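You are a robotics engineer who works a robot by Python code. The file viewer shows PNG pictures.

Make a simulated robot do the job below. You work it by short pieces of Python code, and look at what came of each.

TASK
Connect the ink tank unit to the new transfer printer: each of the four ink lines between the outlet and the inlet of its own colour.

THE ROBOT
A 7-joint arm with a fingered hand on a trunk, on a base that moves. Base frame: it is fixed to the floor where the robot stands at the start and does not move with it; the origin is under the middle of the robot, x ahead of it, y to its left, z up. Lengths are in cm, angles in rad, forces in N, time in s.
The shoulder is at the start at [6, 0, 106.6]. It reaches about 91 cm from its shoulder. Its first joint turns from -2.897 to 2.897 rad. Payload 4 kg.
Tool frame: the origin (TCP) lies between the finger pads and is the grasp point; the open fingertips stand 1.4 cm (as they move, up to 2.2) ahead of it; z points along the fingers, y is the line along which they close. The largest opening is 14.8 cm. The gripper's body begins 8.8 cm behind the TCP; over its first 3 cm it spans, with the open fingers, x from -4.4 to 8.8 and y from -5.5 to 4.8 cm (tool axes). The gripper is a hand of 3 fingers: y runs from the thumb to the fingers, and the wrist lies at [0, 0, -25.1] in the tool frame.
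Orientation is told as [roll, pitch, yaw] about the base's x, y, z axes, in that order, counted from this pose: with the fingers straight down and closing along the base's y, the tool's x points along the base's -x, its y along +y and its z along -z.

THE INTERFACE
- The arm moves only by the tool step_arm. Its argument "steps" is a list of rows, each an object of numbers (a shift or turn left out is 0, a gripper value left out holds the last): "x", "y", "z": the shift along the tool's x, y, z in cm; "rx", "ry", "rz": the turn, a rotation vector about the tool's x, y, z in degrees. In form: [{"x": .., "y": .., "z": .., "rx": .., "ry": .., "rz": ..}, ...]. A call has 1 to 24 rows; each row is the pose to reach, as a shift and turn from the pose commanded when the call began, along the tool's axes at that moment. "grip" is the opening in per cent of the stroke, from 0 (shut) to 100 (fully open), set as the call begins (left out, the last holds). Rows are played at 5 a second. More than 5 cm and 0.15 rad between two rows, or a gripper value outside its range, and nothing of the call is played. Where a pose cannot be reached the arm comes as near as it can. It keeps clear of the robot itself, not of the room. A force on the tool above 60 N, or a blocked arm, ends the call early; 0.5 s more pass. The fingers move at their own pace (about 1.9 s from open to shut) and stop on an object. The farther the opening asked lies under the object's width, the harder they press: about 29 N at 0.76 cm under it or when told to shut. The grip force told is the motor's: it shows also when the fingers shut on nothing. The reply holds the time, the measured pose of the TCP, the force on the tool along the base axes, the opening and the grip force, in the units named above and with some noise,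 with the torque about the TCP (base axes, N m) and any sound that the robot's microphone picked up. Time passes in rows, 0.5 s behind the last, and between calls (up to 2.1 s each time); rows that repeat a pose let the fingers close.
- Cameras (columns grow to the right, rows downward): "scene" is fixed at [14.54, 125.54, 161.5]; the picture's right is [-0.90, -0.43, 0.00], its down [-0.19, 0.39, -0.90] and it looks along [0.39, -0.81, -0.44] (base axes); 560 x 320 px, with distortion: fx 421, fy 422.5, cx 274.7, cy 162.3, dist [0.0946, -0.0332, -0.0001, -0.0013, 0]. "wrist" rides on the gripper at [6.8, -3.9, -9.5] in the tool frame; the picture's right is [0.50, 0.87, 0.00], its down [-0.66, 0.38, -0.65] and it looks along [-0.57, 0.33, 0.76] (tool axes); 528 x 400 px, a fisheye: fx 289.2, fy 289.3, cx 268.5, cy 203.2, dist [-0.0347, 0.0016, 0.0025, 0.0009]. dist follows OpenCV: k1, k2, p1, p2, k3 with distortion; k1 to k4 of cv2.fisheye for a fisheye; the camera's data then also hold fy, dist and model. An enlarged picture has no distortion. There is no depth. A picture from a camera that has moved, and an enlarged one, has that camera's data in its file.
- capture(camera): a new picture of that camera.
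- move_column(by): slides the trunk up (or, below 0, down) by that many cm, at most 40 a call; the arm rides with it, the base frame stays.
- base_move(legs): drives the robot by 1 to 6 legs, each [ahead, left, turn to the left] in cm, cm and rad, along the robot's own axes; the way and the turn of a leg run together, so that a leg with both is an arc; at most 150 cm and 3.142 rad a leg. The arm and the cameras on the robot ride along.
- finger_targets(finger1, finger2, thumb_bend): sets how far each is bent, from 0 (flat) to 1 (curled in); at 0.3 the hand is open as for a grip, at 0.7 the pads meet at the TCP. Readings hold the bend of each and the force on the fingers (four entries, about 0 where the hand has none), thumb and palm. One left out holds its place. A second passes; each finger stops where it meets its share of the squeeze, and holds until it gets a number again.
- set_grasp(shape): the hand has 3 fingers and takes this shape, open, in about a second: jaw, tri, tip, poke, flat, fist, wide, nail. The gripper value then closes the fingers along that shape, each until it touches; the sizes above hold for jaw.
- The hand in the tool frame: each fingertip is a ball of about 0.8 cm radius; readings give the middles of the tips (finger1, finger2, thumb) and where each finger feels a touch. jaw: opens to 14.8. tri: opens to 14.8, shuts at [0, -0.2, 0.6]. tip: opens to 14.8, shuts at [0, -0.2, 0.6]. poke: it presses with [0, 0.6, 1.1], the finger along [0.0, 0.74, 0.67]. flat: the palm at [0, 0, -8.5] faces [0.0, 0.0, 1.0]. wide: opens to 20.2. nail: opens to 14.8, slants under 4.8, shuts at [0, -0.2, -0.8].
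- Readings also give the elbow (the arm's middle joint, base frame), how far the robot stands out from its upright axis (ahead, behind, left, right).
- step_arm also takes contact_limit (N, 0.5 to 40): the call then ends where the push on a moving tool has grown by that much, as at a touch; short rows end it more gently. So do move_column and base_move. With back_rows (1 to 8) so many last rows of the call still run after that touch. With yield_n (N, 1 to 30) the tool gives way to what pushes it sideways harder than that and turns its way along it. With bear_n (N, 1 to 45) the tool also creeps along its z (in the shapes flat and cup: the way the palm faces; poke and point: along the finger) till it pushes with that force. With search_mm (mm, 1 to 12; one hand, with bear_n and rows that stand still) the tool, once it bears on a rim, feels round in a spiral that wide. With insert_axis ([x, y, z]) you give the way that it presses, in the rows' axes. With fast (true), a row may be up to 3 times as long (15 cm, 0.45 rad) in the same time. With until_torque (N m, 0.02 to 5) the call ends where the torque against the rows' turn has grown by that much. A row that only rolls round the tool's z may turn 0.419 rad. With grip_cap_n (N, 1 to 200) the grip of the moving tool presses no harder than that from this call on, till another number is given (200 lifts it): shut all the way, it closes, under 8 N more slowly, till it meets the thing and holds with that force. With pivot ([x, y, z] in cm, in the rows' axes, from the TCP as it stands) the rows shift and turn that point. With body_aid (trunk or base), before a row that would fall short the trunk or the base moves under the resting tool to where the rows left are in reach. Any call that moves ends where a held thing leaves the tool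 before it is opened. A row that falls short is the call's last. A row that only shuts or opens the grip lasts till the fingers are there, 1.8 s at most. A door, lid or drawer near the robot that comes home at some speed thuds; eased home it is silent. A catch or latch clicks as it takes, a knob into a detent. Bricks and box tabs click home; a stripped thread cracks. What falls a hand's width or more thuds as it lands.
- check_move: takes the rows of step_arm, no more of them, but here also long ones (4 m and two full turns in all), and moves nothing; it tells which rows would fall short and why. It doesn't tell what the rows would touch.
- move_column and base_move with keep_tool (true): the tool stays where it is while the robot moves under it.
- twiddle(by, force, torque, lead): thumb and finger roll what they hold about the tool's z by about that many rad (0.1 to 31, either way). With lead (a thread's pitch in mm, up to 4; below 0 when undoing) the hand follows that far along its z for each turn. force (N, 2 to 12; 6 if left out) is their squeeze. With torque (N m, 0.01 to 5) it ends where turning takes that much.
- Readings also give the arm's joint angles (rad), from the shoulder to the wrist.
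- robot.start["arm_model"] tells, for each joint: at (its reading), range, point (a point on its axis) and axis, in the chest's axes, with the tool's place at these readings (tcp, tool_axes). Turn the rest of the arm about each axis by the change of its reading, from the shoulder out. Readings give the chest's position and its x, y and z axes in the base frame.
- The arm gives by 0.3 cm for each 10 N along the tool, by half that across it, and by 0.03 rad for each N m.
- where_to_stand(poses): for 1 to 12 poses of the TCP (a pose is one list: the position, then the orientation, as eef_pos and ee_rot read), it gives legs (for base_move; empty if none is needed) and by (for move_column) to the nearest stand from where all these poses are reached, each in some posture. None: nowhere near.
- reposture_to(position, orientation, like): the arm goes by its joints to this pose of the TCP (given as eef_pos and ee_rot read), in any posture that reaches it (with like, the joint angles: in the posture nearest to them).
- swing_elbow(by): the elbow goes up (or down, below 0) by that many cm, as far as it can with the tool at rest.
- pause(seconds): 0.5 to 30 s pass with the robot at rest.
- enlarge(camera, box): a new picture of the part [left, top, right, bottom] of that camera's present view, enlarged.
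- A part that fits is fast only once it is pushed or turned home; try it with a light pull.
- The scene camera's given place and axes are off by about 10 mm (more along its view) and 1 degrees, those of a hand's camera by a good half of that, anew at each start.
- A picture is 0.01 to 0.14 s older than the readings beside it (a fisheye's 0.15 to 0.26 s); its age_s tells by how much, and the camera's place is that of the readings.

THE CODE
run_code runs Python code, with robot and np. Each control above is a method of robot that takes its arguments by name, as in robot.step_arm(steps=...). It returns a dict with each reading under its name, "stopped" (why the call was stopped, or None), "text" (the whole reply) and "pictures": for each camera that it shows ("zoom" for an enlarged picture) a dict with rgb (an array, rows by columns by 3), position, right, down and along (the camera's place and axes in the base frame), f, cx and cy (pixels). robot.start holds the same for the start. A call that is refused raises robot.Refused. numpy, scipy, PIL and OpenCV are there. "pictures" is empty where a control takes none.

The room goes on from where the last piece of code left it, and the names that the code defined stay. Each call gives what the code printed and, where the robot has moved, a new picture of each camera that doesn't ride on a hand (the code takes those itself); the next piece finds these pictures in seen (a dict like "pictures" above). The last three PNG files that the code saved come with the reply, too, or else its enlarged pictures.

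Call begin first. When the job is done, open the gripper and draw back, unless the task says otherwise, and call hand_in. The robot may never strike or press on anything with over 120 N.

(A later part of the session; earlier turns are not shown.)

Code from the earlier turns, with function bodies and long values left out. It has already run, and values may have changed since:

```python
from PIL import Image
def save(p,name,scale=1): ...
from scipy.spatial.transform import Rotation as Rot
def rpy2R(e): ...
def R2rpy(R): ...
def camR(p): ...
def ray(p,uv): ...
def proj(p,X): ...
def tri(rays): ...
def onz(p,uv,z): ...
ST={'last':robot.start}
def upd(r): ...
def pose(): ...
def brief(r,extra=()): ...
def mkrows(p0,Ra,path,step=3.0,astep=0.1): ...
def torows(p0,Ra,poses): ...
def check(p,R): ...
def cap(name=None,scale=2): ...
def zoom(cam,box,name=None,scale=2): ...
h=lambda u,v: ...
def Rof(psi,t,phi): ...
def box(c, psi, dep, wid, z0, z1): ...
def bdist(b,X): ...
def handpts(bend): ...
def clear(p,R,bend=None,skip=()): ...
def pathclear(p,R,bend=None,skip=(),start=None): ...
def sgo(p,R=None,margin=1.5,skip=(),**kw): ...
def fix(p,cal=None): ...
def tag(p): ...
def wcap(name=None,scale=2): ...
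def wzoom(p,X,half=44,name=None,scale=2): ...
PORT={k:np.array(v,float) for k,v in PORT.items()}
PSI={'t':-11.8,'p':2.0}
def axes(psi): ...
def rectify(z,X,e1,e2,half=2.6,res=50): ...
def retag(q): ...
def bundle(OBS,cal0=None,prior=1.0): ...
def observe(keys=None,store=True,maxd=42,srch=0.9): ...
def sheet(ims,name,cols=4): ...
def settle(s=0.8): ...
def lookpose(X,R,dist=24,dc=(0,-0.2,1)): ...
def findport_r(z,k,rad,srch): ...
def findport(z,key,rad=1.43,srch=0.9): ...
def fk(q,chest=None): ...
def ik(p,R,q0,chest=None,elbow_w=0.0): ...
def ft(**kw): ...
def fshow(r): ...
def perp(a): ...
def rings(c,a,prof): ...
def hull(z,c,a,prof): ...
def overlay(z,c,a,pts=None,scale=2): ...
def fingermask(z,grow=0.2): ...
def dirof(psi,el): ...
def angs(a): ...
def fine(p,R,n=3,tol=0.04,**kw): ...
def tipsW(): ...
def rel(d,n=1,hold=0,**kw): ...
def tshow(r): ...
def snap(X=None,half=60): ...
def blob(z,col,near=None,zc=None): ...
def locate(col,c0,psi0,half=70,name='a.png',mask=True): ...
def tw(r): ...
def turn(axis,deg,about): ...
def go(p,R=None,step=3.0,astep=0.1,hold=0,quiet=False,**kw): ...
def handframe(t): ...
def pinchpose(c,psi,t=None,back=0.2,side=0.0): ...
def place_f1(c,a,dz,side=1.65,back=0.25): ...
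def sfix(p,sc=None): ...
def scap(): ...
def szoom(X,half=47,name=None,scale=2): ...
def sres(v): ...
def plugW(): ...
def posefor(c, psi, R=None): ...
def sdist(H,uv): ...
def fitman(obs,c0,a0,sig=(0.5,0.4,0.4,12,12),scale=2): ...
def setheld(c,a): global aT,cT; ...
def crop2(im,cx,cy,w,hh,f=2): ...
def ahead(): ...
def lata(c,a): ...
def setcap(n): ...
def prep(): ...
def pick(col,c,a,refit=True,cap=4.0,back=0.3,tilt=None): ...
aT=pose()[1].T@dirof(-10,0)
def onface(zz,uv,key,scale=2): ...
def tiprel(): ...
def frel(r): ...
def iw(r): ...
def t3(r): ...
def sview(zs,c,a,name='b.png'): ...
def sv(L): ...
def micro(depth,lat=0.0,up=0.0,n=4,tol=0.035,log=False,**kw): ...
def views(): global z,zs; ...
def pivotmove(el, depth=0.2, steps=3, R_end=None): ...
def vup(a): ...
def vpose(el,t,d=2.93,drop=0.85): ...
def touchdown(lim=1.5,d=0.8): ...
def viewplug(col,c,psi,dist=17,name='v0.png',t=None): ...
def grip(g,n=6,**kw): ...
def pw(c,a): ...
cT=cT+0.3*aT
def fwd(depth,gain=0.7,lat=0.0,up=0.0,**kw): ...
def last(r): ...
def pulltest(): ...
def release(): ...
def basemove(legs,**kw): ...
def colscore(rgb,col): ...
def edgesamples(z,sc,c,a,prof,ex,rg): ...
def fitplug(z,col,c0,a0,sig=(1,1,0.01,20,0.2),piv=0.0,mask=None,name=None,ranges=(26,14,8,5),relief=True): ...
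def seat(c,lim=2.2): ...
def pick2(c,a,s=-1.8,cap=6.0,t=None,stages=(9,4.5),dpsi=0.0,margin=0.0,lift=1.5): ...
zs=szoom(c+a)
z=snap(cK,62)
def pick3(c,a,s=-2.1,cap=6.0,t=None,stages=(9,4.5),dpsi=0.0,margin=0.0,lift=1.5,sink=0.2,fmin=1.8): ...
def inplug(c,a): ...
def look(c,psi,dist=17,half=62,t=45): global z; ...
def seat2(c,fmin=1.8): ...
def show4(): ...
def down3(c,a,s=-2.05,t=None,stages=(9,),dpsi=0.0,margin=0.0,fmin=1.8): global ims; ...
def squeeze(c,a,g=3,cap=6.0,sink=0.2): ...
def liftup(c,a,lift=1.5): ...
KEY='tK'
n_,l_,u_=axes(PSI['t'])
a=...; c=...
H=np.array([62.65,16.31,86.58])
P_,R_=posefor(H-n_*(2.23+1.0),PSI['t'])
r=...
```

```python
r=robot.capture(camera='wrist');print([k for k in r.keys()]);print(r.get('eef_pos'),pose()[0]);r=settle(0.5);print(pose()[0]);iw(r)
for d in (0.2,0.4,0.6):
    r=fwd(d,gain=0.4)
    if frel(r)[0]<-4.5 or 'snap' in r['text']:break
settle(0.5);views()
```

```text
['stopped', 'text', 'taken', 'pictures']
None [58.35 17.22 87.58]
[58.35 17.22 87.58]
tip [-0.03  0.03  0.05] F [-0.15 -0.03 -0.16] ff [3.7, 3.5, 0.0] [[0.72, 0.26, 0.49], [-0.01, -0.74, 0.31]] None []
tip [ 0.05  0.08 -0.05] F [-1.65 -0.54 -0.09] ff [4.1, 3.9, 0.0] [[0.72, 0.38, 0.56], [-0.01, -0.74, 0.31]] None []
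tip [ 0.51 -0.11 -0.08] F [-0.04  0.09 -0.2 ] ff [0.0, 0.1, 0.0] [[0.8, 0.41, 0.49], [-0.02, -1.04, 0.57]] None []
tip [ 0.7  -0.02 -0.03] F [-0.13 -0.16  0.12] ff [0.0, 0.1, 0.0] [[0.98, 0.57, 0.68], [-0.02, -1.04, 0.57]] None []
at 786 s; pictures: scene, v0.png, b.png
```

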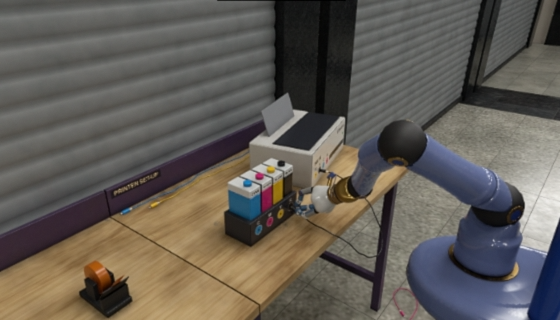

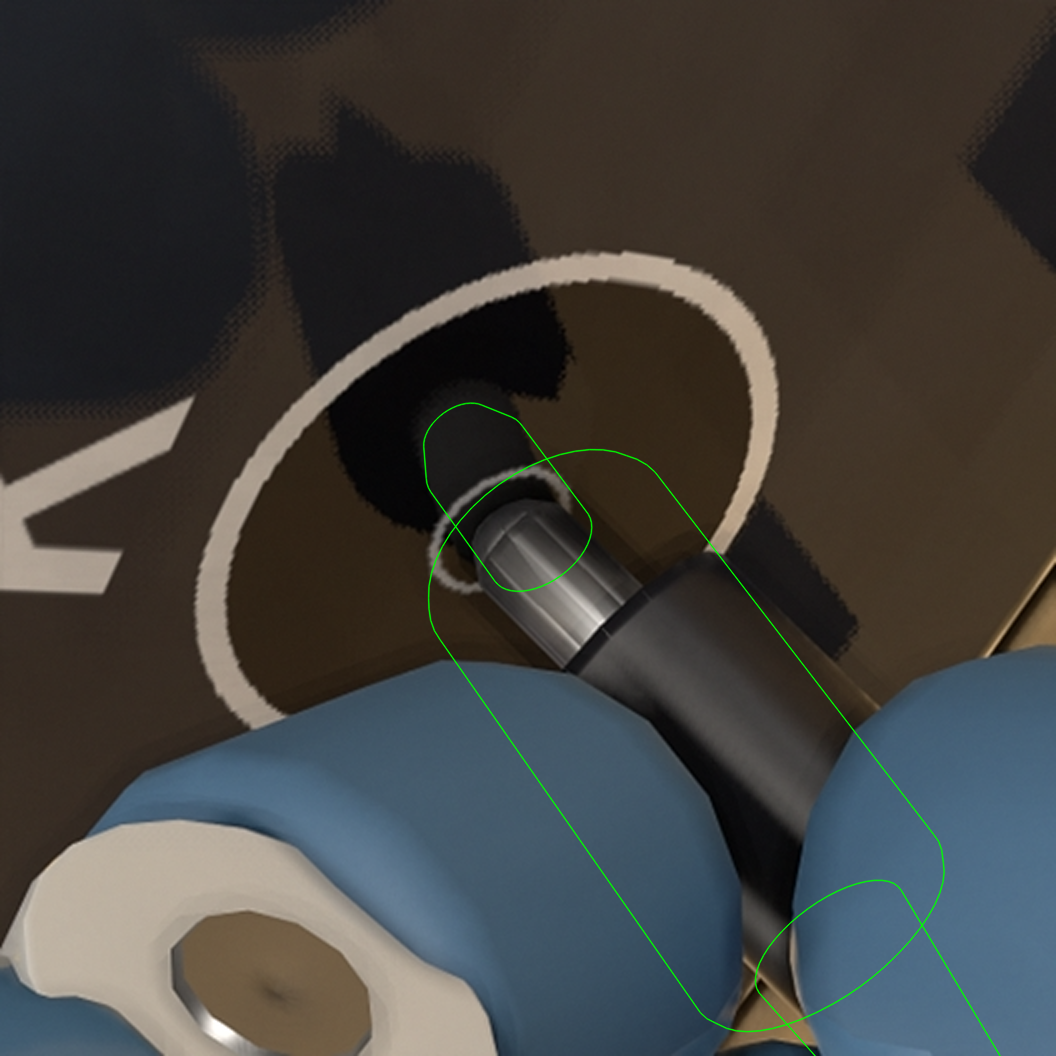

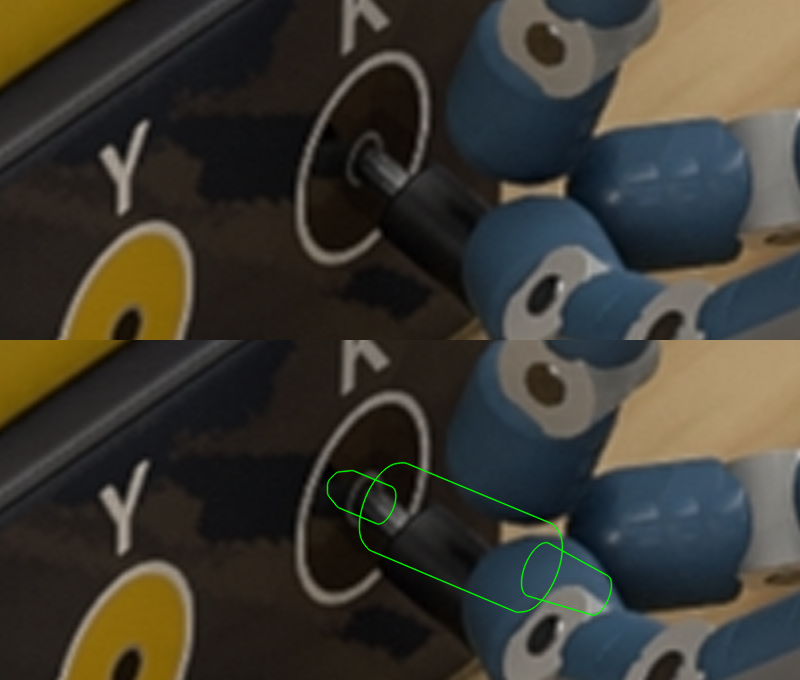

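```python
grip(16,6,grip_cap_n=200);r=rel(-n_*1.0+[0,0,2.2],n=6,hold=1);settle(0.6)
a=dirof(PSI['t'],28);c=H-a*2.1
z=snap(c-a*0.6,62);Image.fromarray(overlay(z,c,a)).save('v0.png');zs=szoom(c);sview(zs,c,a)
for t in (60,65,70,75,80,85):
    R=Rof(PSI['t'],t,-90);b=[0.69]*3
    print(t,clear(H-n_*3.0-R@[0,0,0.6],R,b),clear(c-a*3.0-R@[0,0,0.6],R,[0.62]*3))
```

```text
60 (2.11, 'tank', 17) (0.24, 'table', 5)
65 (2.2, 'tank', 17) (0.19, 'table', 5)
70 (2.29, 'tank', 17) (-0.22, 'table', 8)
75 (2.06, 'table', 8) (-0.64, 'table', 8)
80 (1.44, 'table', 0) (-1.06, 'table', 8)
85 (0.44, 'table', 0) (-1.95, 'table', 0)
at 790 s; pictures: scene, v0.png, b.png
```

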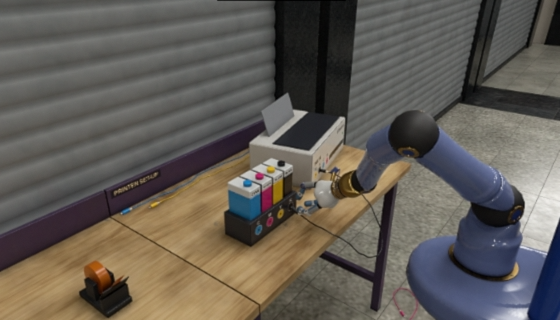

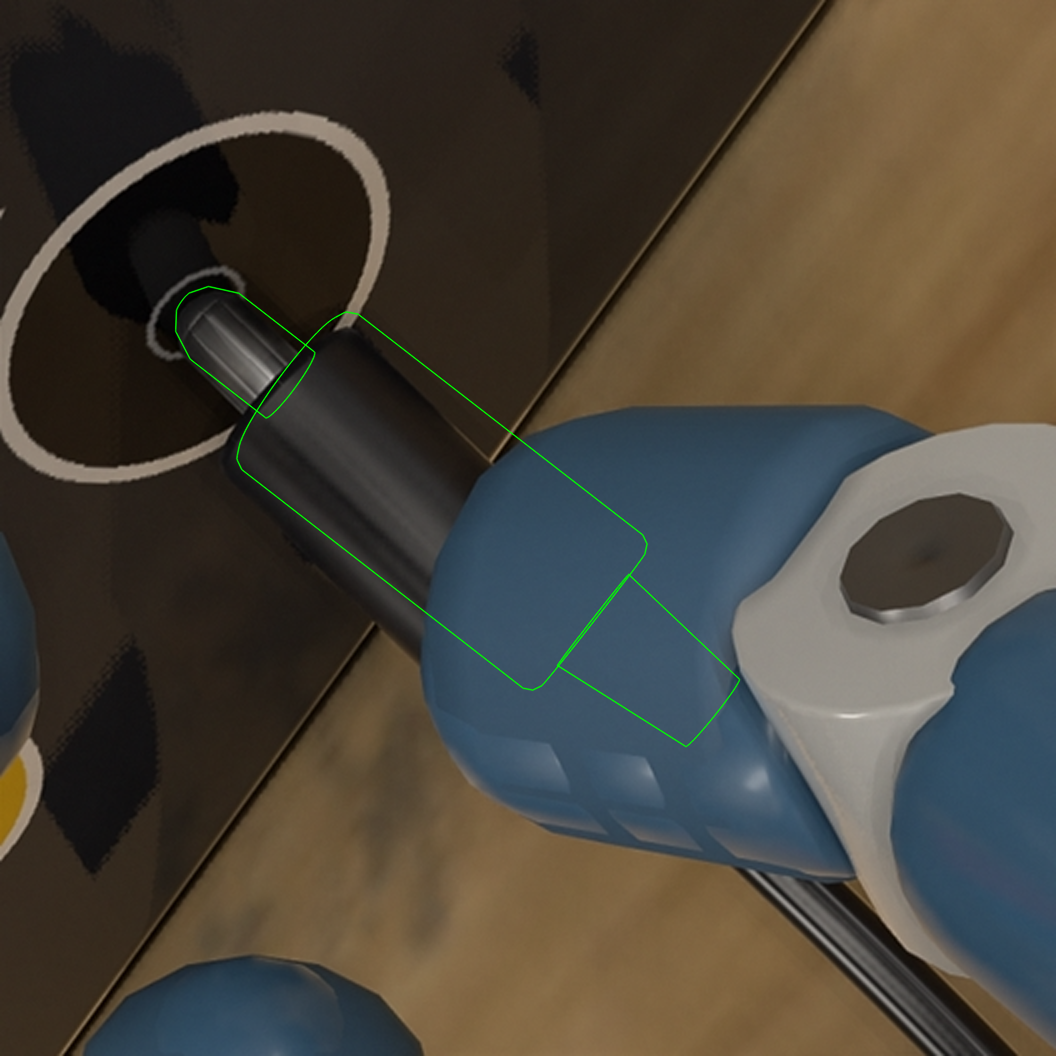

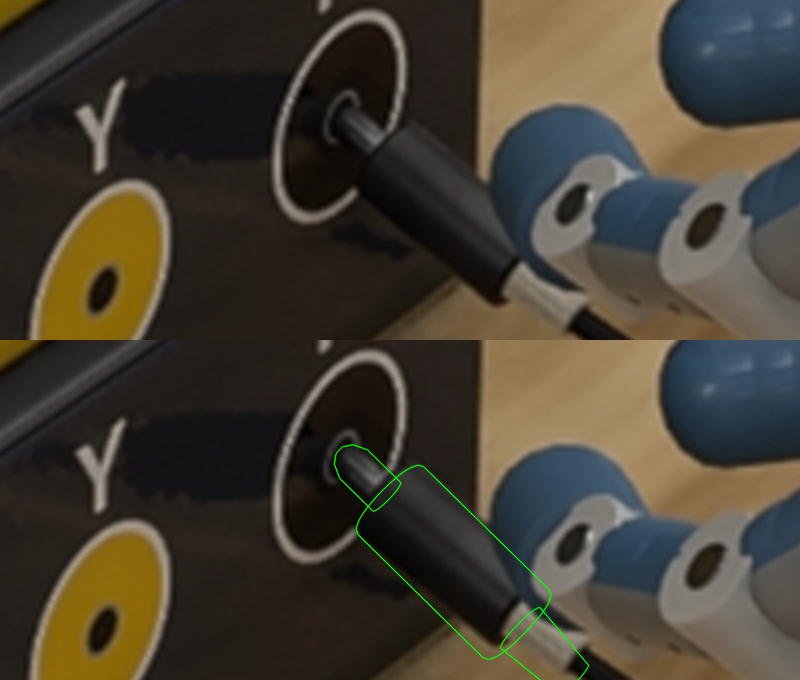

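```python
c,a=fitman([(z,'B',[(350,329),(420,392),(485,455),(222,455),(235,485),(330,575),(415,655)],1),(z,'P',[(180,325),(210,295),(215,385),(280,330)],1),
 (zs,'B',sv([(412,123),(450,156),(485,188),(360,188),(430,247),(500,303),(510,285)]),1),(zs,'R',sv([(520,302),(560,326)]),1.5)],c,a,sig=(0.3,0.5,0.5,12,12))
cP,aP=c.copy(),a.copy();print('nose',c+a*2.23-H)
sview(zs,c,a)
for t in (55,65,75,80):
    R=Rof(PSI['t'],t,-90);print(t,check(H-n_*3.0-R@[0,0,0.6],R)[:400])
print(robot.where_to_stand(poses=[list(H-n_*3.5)+list(R2rpy(Rof(PSI['t'],t,-90))) for t in (55,65,80)]))
```

```text
fit [60.75 16.82 85.82] [-13.16  17.65] dx [  0.01  -0.12   0.25   1.52 -10.35] rms 1.22 sd [0.02 0.02 0.04 0.76 1.24]
nose [ 0.17  0.03 -0.09]
55 every row is in reach
fingertips at the last pose, as now bent (base frame): [[58.8, 15.4, 86.0], [59.5, 18.7, 86.0], [60.8, 16.7, 88.4]]
65 would fall short: row 1 (row 1: joint 5 at its end (1 is at the shoulder); short by 0.5 cm and 0.035 rad; another posture of the arm reaches the last pose; with body_aid the robot looks for a place from which the rows are in reach)
fingertips at the last pose, as now bent (base frame): [[58.9, 15.4, 85.9], [59.6, 18.7, 85.9], [60.5, 16.8, 88.6]]
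75 would fall short: row 1 (row 1: joint 5 at its end (1 is at the shoulder); short by 1.8 cm and 0.227 rad; another posture of the arm reaches the last pose; with body_aid the robot looks for a place from which the rows are in reach)
fingertips at the last pose, as now bent (base frame): [[59.1, 15.3, 85.8], [59.8, 18.7, 85.8], [60.2, 16.8, 88.7]]
80 would fall short: row 1 (row 1: joint 5 at its end (1 is at the shoulder); short by 1.8 cm and 0.279 rad; another posture of the arm reaches the last pose; with body_aid the robot looks for a place from which the rows are in reach)
fingertips at the last pose, as now bent (base frame): [[59.2, 15.3, 85.8], [59.9, 18.6, 85.8], [60.0, 16.9, 88.7]]
{'stopped': None, 'text': 'legs: []\nby: 0.0', 'legs': [], 'by': 0.0, 'pictures': {}}
at 790 s; pictures: scene, b.png
```

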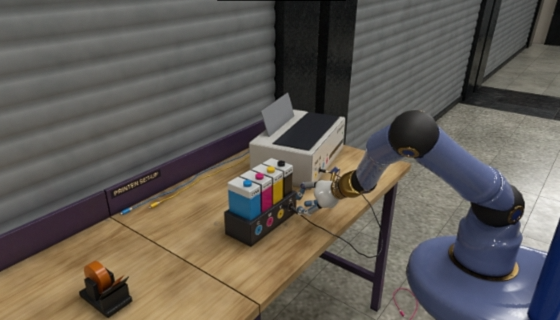

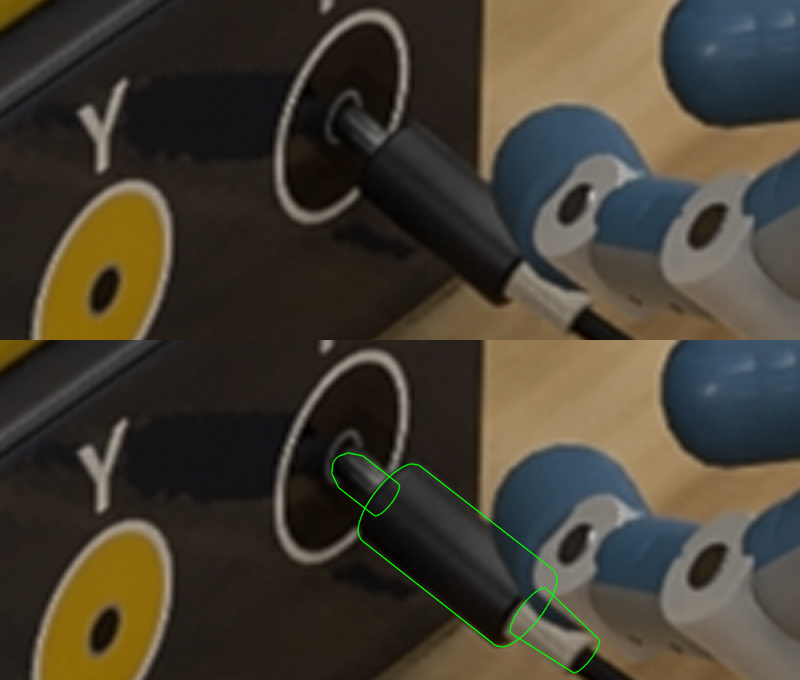

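```python
P,R=pose();sgo(P-n_*4+[0,0,4],R,quiet=True,margin=0.5)
Pf=np.array([52,22,110.]);Rf=Rof(-8,60,-90);r=sgo(Pf,Rf,quiet=True);q=np.array(r['joint angles']);print(q,r['short'])
q2=q.copy();q2[4]-=np.pi;q2[5]*=-1;q2[6]-=np.pi
q2,e,pts=ik(Pf,Rf,q2);print(q2,e)
# joint-space sweep
for s in np.linspace(0,1,7):
    P_,R_,pts=fk(q+(q2-q)*s);print(round(s,2),P_,clear(P_,R_))
```

```text
[-2.06  0.41 -2.12  2.44  2.33  0.19  1.12] False
[-2.04  0.42 -2.11  2.45 -0.8  -0.21 -2.02] 5.230777436560256e-06
0.0 [ 51.93  22.02 109.99] (13.51, 'bottles', 5)
0.17 [ 50.47  20.96 108.02] (13.6, 'bottles', 5)
0.33 [ 49.68  19.09 107.6 ] (13.58, 'bottles', 5)
0.5 [ 49.89  17.68 108.5 ] (13.54, 'bottles', 5)
0.67 [ 50.84  17.7  109.88] (13.54, 'bottles', 5)
0.83 [ 51.83  19.36 110.65] (13.51, 'bottles', 5)
1.0 [ 52.  22. 110.] (13.44, 'bottles', 5)
at 792 s; pictures: scene
```

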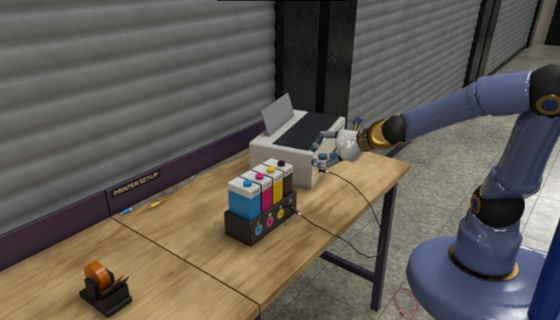

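```python
P,R=pose()
r=basemove([[-13,-3,0]],keep_tool=True);q=np.array(r['joint angles']);print(q)
P,R=pose()
q2,e,pts=ik(P,R,np.array([-0.4,0.1,-0.5,2.1,-0.3,-0.3,-2.1]));print(q2,e,pts[3])
for s in np.linspace(0,1,7):
    P_,R_,pts=fk(q+(q2-q)*s);print(round(s,2),P_,clear(P_,R_))
for t in (55,65,75,80):
    Rr=Rof(PSI['t'],t,-90);qq,e,pts=ik(H-n_*3.0-Rr@[0,0,0.6],Rr,q2);print(t,qq,round(e,2),pts[3])
```

```text
base [-12.6, 18.68, -0.004] [-12.94, 18.71, 106.69] None [52.04, 21.72, 109.94]
[-1.16  0.41 -1.19  2.02  2.36  0.1   1.17]
[-1.12  0.37 -1.12  2.02 -0.41 -0.08 -2.37] 0.00012988897450519566 [  2.07  29.51 137.5 ]
0.0 [ 51.99  21.82 110.  ] (13.43, 'bottles', 5)
0.17 [ 51.37  21.51 109.03] (13.38, 'bottles', 5)
0.33 [ 51.02  20.84 108.65] (13.36, 'bottles', 5)
0.5 [ 51.03  20.27 108.82] (13.38, 'bottles', 5)
0.67 [ 51.34  20.15 109.32] (13.41, 'bottles', 11)
0.83 [ 51.77  20.66 109.8 ] (13.4, 'bottles', 17)
1.0 [ 52.04  21.72 109.94] (13.35, 'bottles', 5)
55 [-0.63  0.99 -0.78  1.81 -0.3  -0.41 -2.17] 0.0 [ 18.5   34.1  122.89]
65 [-0.75  1.15 -0.88  1.88 -0.   -0.62 -2.25] 0.0 [ 18.28  37.98 118.48]
75 [-0.8   1.29 -0.91  1.89  0.27 -0.79 -2.32] 0.0 [ 18.23  40.15 113.96]
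80 [-0.81  1.35 -0.9   1.88  0.4  -0.87 -2.36] 0.0 [ 18.27  40.71 111.79]
at 796 s; pictures: scene
```

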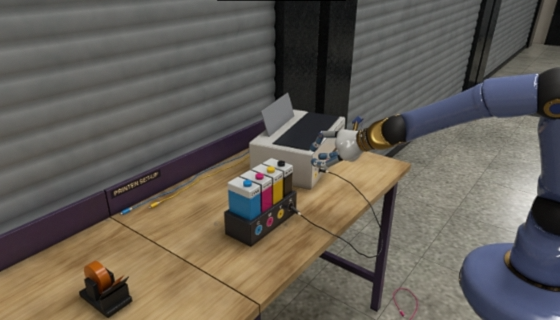

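```python
r=upd(robot.reposture_to(position=[float(x) for x in P],orientation=[float(x) for x in R2rpy(R)],like=[float(x) for x in q2]));print(r['joint angles'],r['eef_pos'],r['stopped'])
R=Rof(PSI['t'],62,-90);CG=np.array([0,0,0.6])
X=cP-aP*3.0
r=sgo(X-n_*3+[0,0,8]-R@CG,R,quiet=True);print(r['joint angles'],r['short'])
r=sgo(X+[0,0,3.2]-R@CG,R,quiet=True,margin=0.5,step=1.5);print(r['joint angles'],r['short']);settle(0.8)
z=snap(cP-aP*1.5,75);Image.fromarray(overlay(z,cP,aP)).save('v0.png');zs=szoom(cP-aP);sview(zs,cP,aP)
```

```text
[-1.141, 0.386, -1.152, 2.023, -0.517, -0.079, -2.244] [51.95, 21.8, 109.92] None
[-0.892, 0.93, -1.004, 2.072, -0.197, -0.559, -2.18] False
[-0.801, 1.063, -0.923, 1.948, -0.124, -0.567, -2.173] False
at 803 s; pictures: scene, v0.png, b.png
```

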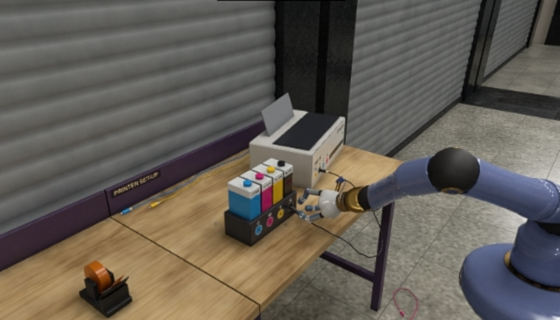

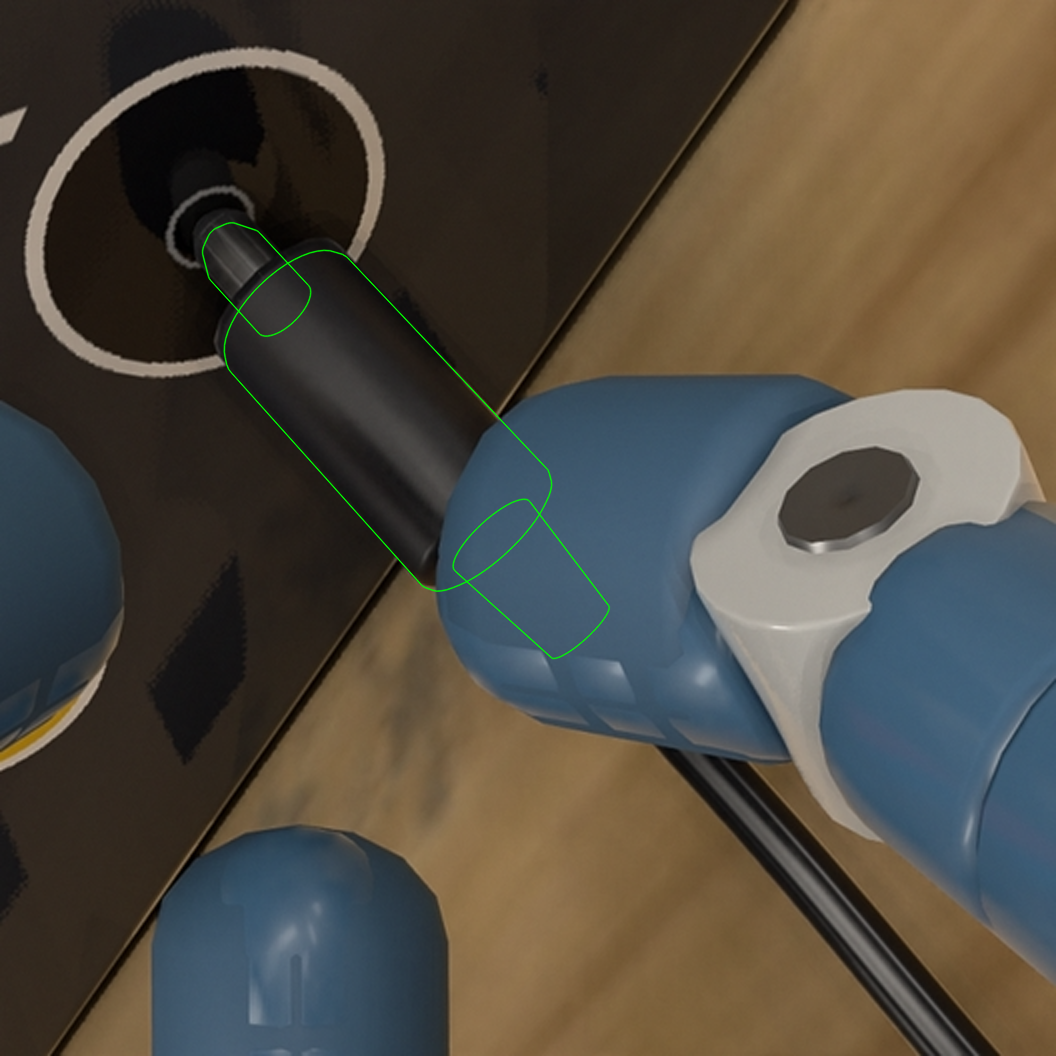

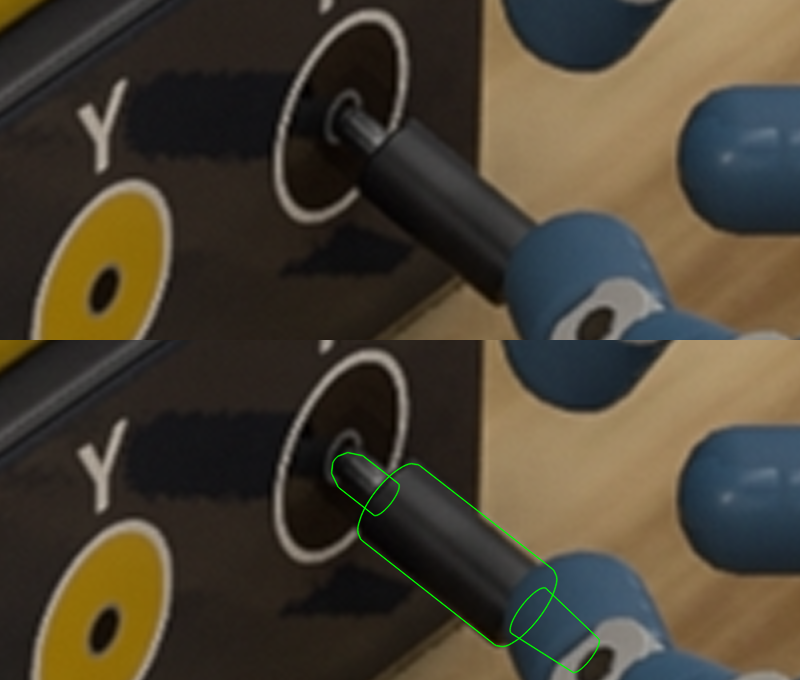

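```python
def pframe(a):
    lat=np.cross([0,0,1.],a);lat/=np.linalg.norm(lat);return lat,np.cross(a,lat)
PC=np.array([0,0.42,0.6])
r=ft(finger1=0.645,finger2=0.645,thumb_bend=0.47);r=settle(0.6);print(r['fingertips'],r['bend'])
lp,up=pframe(aP);Xp=cP-2.1*aP-1.05*up;R=Rof(PSI['t'],62,-90)
print(clear(Xp-R@PC,R))
fine(Xp-R@PC+[0,0,3.2],R,tol=0.08);inplug(cP,aP)
r=go(Xp-R@PC,R,step=0.4,hold=2,contact_limit=2.5,quiet=True);r=settle(0.5);inplug(cP,aP);t3(r)
ims=[snap(cP-aP,70)['rgb']]
r=ft(finger1=0.695,finger2=0.695);r=settle(0.6);inplug(cP,aP);t3(r);print(r['bend'])
z=snap(cP-aP,70);ims.append(overlay(z,cP,aP,scale=1));sheet(ims,'a.png',2);zs=szoom(cP-aP);sview(zs,cP,aP)
```

```text
[[1.63, 0.91, 0.61], [-1.65, 0.9, 0.61], [-0.02, -5.02, 0.67]] [0.64, 0.64, 0.47]
(0.54, 'tank', 17)
tips in plug frame: along [-1.35 -1.44  2.89] lat [-1.5   1.78  0.25] up [1.52 1.55 5.63]
tips in plug frame: along [-2.49 -2.55  1.74] lat [-1.59  1.7   0.14] up [-1.52 -1.48  2.63]
open 4.72 [[1.64, 0.92, 0.61], [-1.65, 0.9, 0.61], [-0.02, -5.02, 0.67]] ff [0.0, 0.0, 0.0] gf 0.1 None [0.07, -0.2, -0.28] None
tips in plug frame: along [-2.22 -2.26  1.65] lat [-0.71  0.99  0.06] up [-1.18 -1.2   2.61]
open 4.07 [[0.77, 0.48, 0.57], [-0.93, 0.5, 0.6], [0.06, -4.94, 0.62]] ff [0.1, 0.1, 0.0] gf 0.1 None [0.02, 0.07, 0.25] None
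[0.69, 0.69, 0.47]
at 811 s; pictures: scene, a.png, b.png
```

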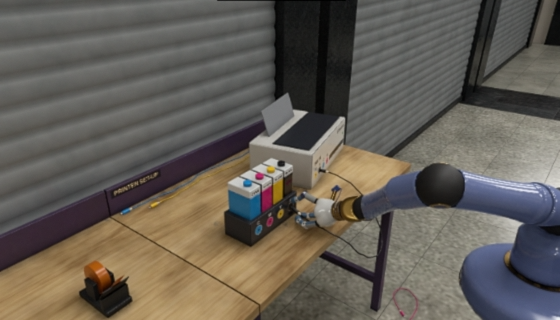

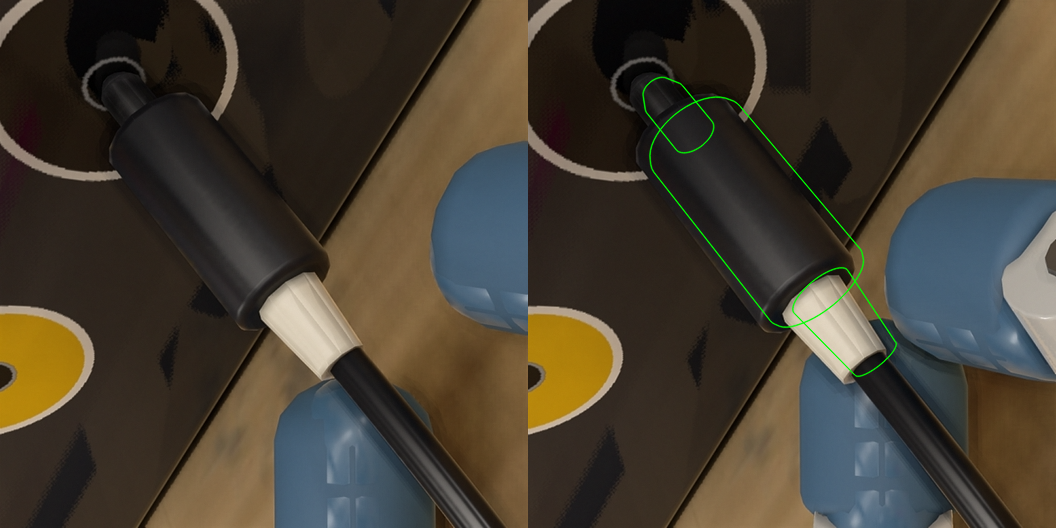

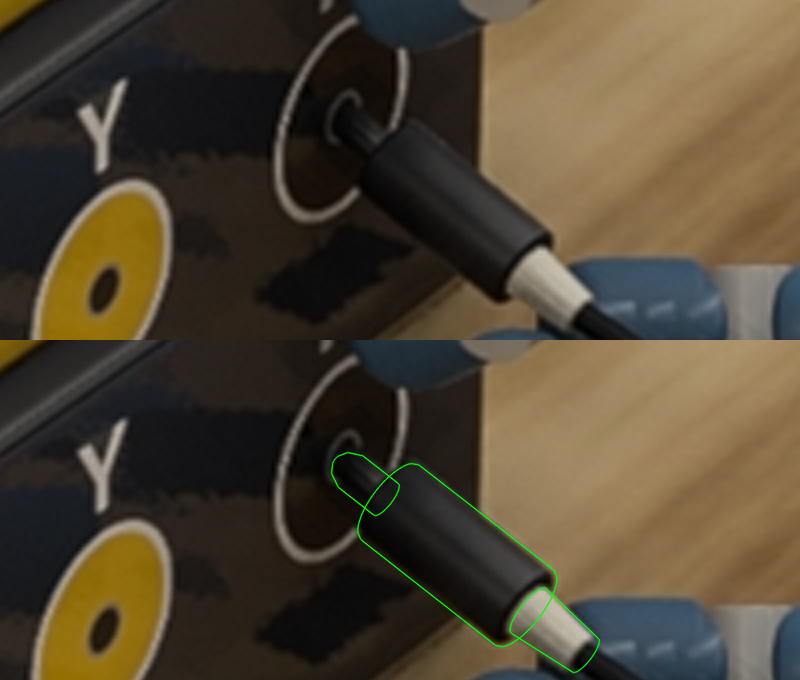

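```python
r=ft(thumb_bend=0.52,finger1=0.70,finger2=0.70);r=settle(0.5);t3(r)
N0=cP+2.23*aP;psi0,p0=angs(aP)
def cradle(pitch,psi,t,al=-2.05,dn=0.85,N=None):
    a=dirof(psi,pitch);l,u=pframe(a);X=(N0 if N is None else N)+a*(al-2.23)-dn*u;R=Rof(PSI[KEY[0]],t,-90);return X-R@PC,R
P0,R0=pose()
way=[cradle(p0*(1-s),psi0+(PSI['t']-psi0)*s,62+16*s) for s in np.linspace(0,1,13)]
print([clear(*w) for w in way[::4]])
r=upd(robot.step_arm(steps=torows(P0,R0,way+[way[-1]]*3),contact_limit=3.0));print(r['stopped'],r['joint angles']);r=settle(0.6);t3(r)
a=dirof(PSI['t'],0);c=N0-2.23*a;inplug(c,a)
z=snap(c,62);Image.fromarray(overlay(z,c,a)).save('v0.png');zs=szoom(c);sview(zs,c,a)
```

```text
open 3.11 [[0.75, 0.38, 0.65], [-0.75, 0.43, 0.6], [0.04, -4.14, 0.5]] ff [0.1, 0.0, 0.0] gf 0.1 None [0.13, 0.0, 0.19] None
[(0.98, 'tank', 17), (1.27, 'table', 14), (1.27, 'table', 14), (1.3, 'table', 14)]
None [-0.881, 1.401, -0.979, 1.927, 0.339, -0.834, -2.206]
open 3.1 [[0.75, 0.38, 0.65], [-0.8, 0.39, 0.59], [0.04, -4.14, 0.5]] ff [0.0, 0.1, 0.0] gf 0.0 None [-0.16, -0.11, 0.18] None
tips in plug frame: along [-1.87 -2.21 -5.92] lat [0.07 0.34 2.13] up [ 0.44 -1.05  1.01]
at 816 s; pictures: scene, v0.png, b.png
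```

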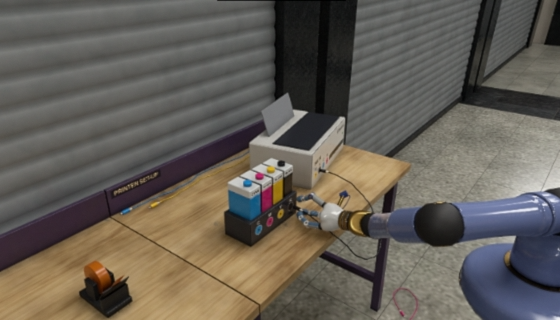

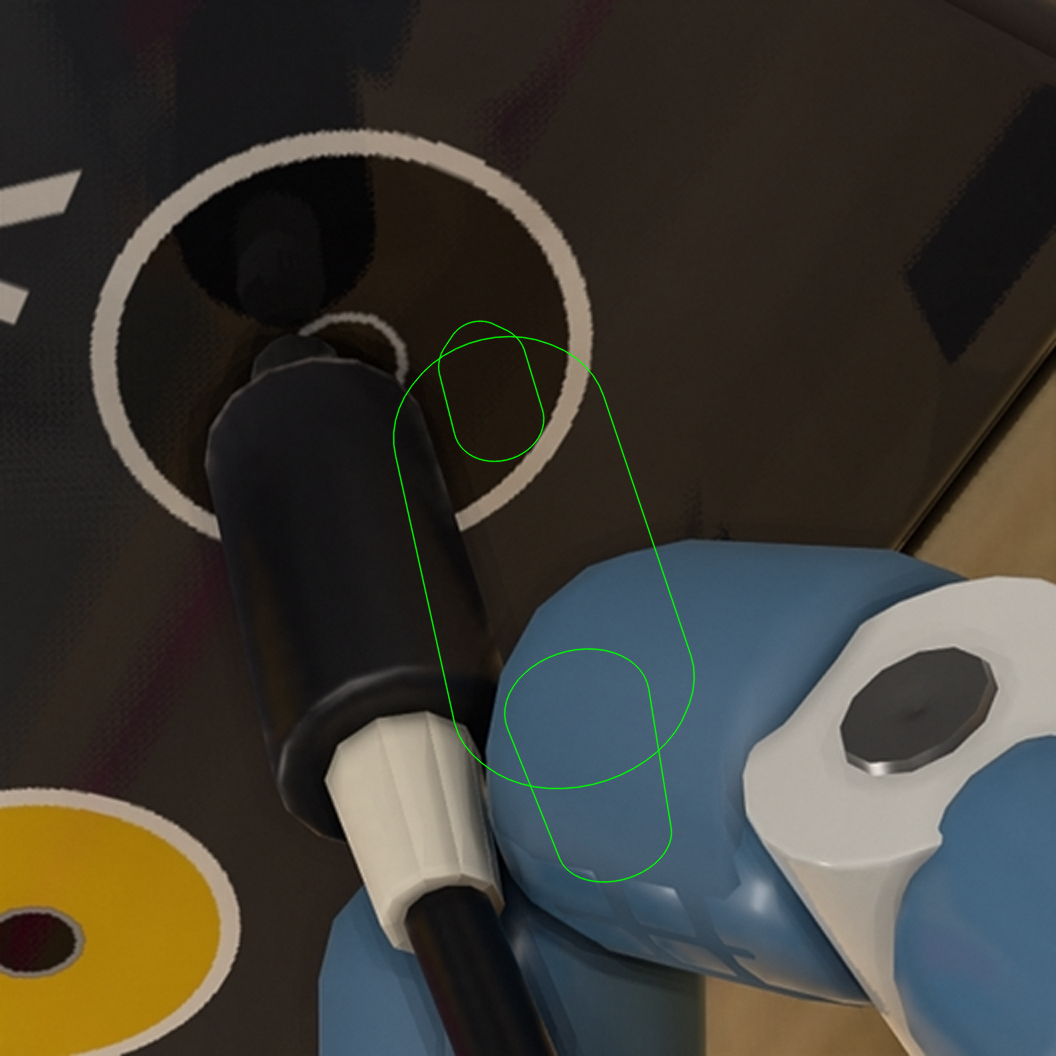

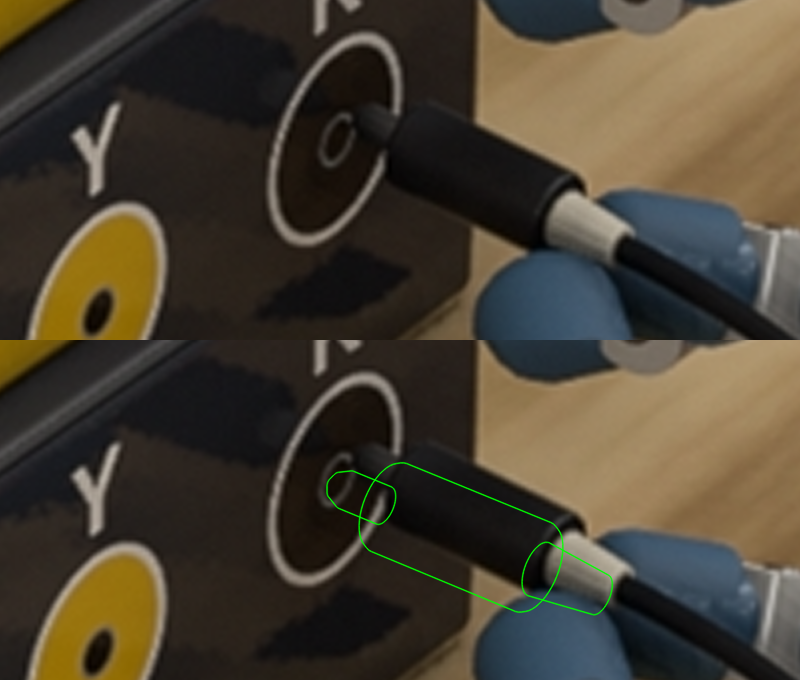

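```python
r=ST['last'];print(r['eef_pos'],r['ee_rot'],pose(),way[-1]);print(fk(np.array(r['joint angles']))[:2]);print(tipsW())
```

```text
[57.99, 17.16, 86.26] [-1.362, -0.007, 1.368] (array([57.99, 17.16, 86.26]), array([[ 0.16,  0.74,  0.66],
       [-0.25, -0.61,  0.75],
       [ 0.96, -0.28,  0.09]])) (array([58.14, 17.3 , 86.18]), array([[-0.2 , -0.2 ,  0.96],
       [-0.98,  0.04, -0.2 ],
       [ 0.  , -0.98, -0.21]]))
(array([58.  , 17.19, 86.28]), array([[-0.2 , -0.2 ,  0.96],
       [-0.98,  0.05, -0.2 ],
       [-0.01, -0.98, -0.21]]))
[[58.81 17.23 86.93]
 [58.54 17.56 85.44]
 [55.27 20.07 87.5 ]]
at 816 s; pictures: none, as the robot has not moved
```

```python
_R00=np.diag([-1.,1,-1]);R0=_R00
def rpy2R(e): return Rot.from_euler('xyz',e).as_matrix()@_R00
def R2rpy(R): return Rot.from_matrix(R@_R00.T).as_euler('xyz')
print(pose(),R2rpy(pose()[1]))
settle(0.5)
a=dirof(PSI['t'],2);c=N0-2.4*a+[0,0,0.3];inplug(c,a)
z=snap(c,62);Image.fromarray(overlay(z,c,a)).save('v0.png');zs=szoom(c);sview(zs,c,a)
```

```text
(array([57.99, 17.16, 86.26]), array([[-0.2 , -0.2 ,  0.96],
       [-0.98,  0.05, -0.2 ],
       [-0.01, -0.98, -0.21]])) [-1.36 -0.01  1.37]
tips in plug frame: along [-1.97 -2.03 -1.03] lat [-0.9   0.65 -0.22] up [-0.89 -0.88  3.54]
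at 817 s; pictures: scene, v0.png, b.png
```

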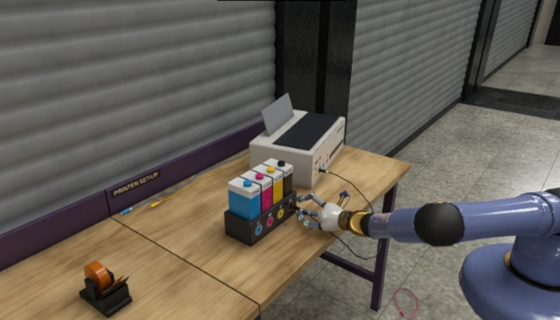

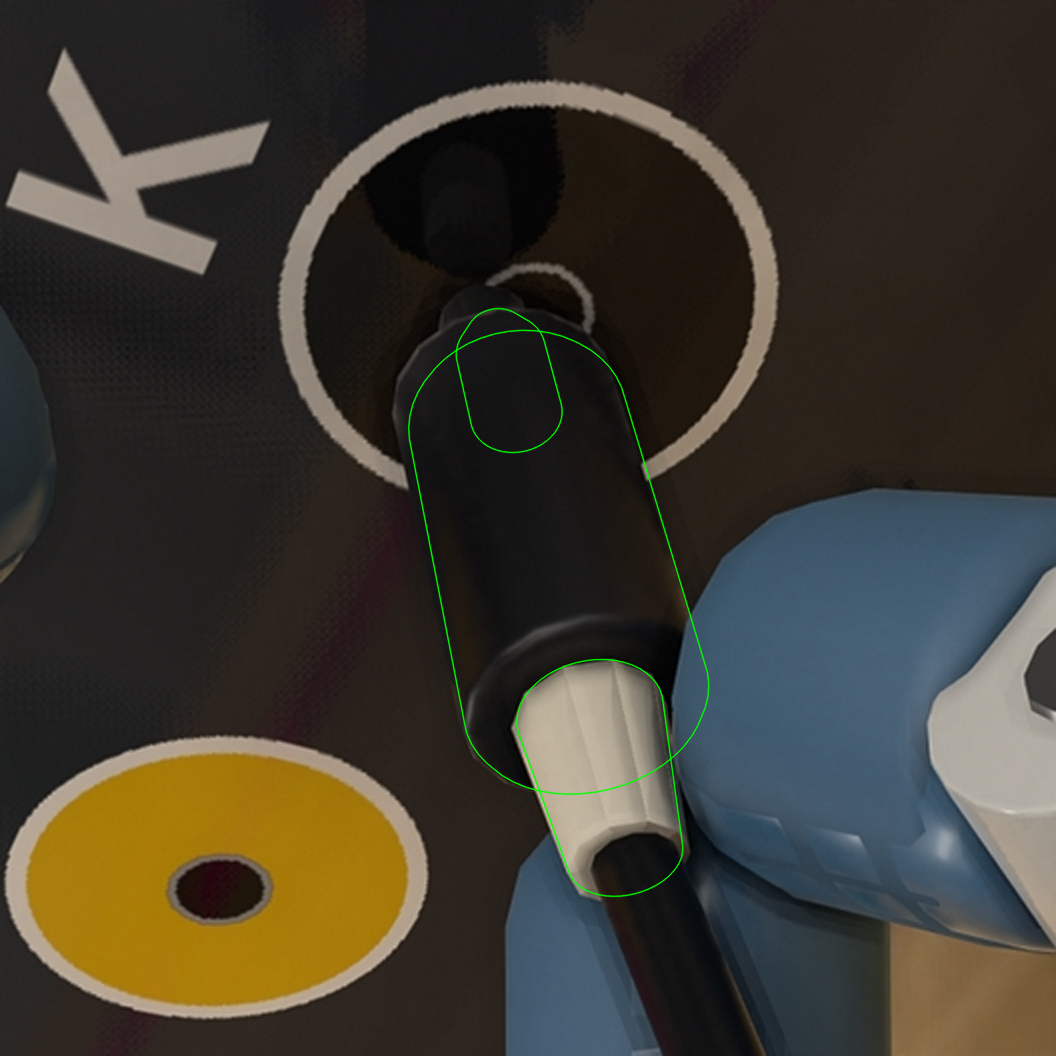

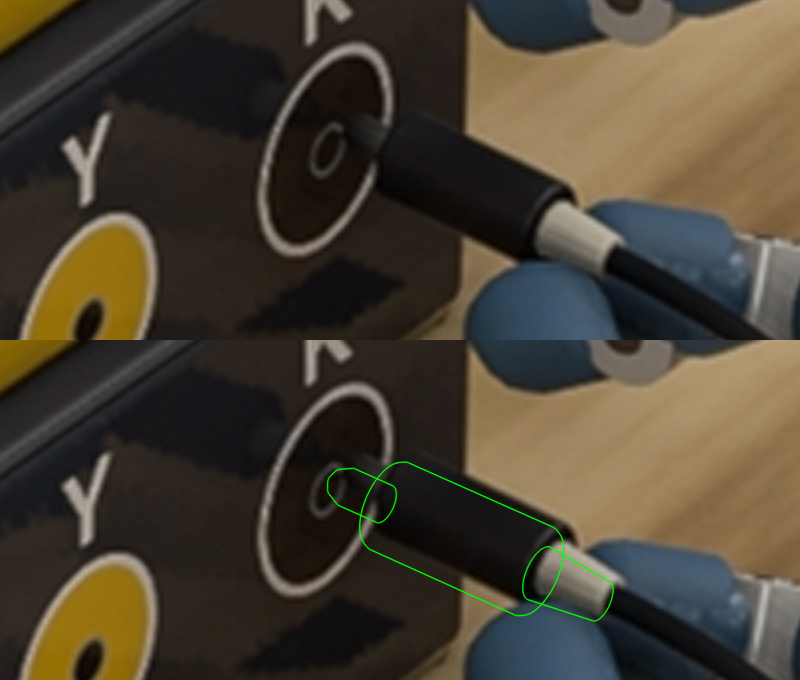

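```python
rel(-n_*0.6,n=4,hold=1);setcap(6)
ims=[]
for tb in (0.62,0.665,0.69):
    r=ft(thumb_bend=tb);r=settle(0.7);t3(r);print(r['bend']);ims.append(snap(c-n_*1.2,62)['rgb'])
c=c-n_*0.6
z=snap(c,62);ims.append(overlay(z,c,a,scale=1));show4();Image.fromarray(overlay(z,c,a)).save('v0.png');zs=szoom(c);sview(zs,c,a)
```

```text
open 1.28 [[0.75, 0.38, 0.65], [-0.8, 0.39, 0.59], [0.03, -2.33, 0.6]] ff [0.0, 0.0, 0.1] gf 0.1 None [0.06, 0.06, -0.12] None
[0.7, 0.7, 0.62]
open 0.39 [[0.86, 0.25, 0.64], [-0.76, 0.27, 0.65], [0.06, -1.36, 0.47]] ff [0.8, 1.4, 1.6] gf 1.8 [[0.29, -0.1, 0.71], [-0.16, -0.22, 0.76], [0.0, -0.79, 0.64]] [0.33, 0.09, 0.15] None
[0.7, 0.7, 0.66]
open 0.17 [[0.79, 0.29, 0.56], [-0.89, 0.46, 0.7], [-0.03, -1.08, 0.61]] ff [1.5, 3.2, 3.4] gf 4.5 [[0.23, -0.03, 0.72], [-0.27, 0.11, 0.71], [-0.07, -0.5, 0.63]] [-0.16, 0.02, -0.02] None
[0.69, 0.69, 0.68]
at 824 s; pictures: scene, a.png, v0.png, b.png
```

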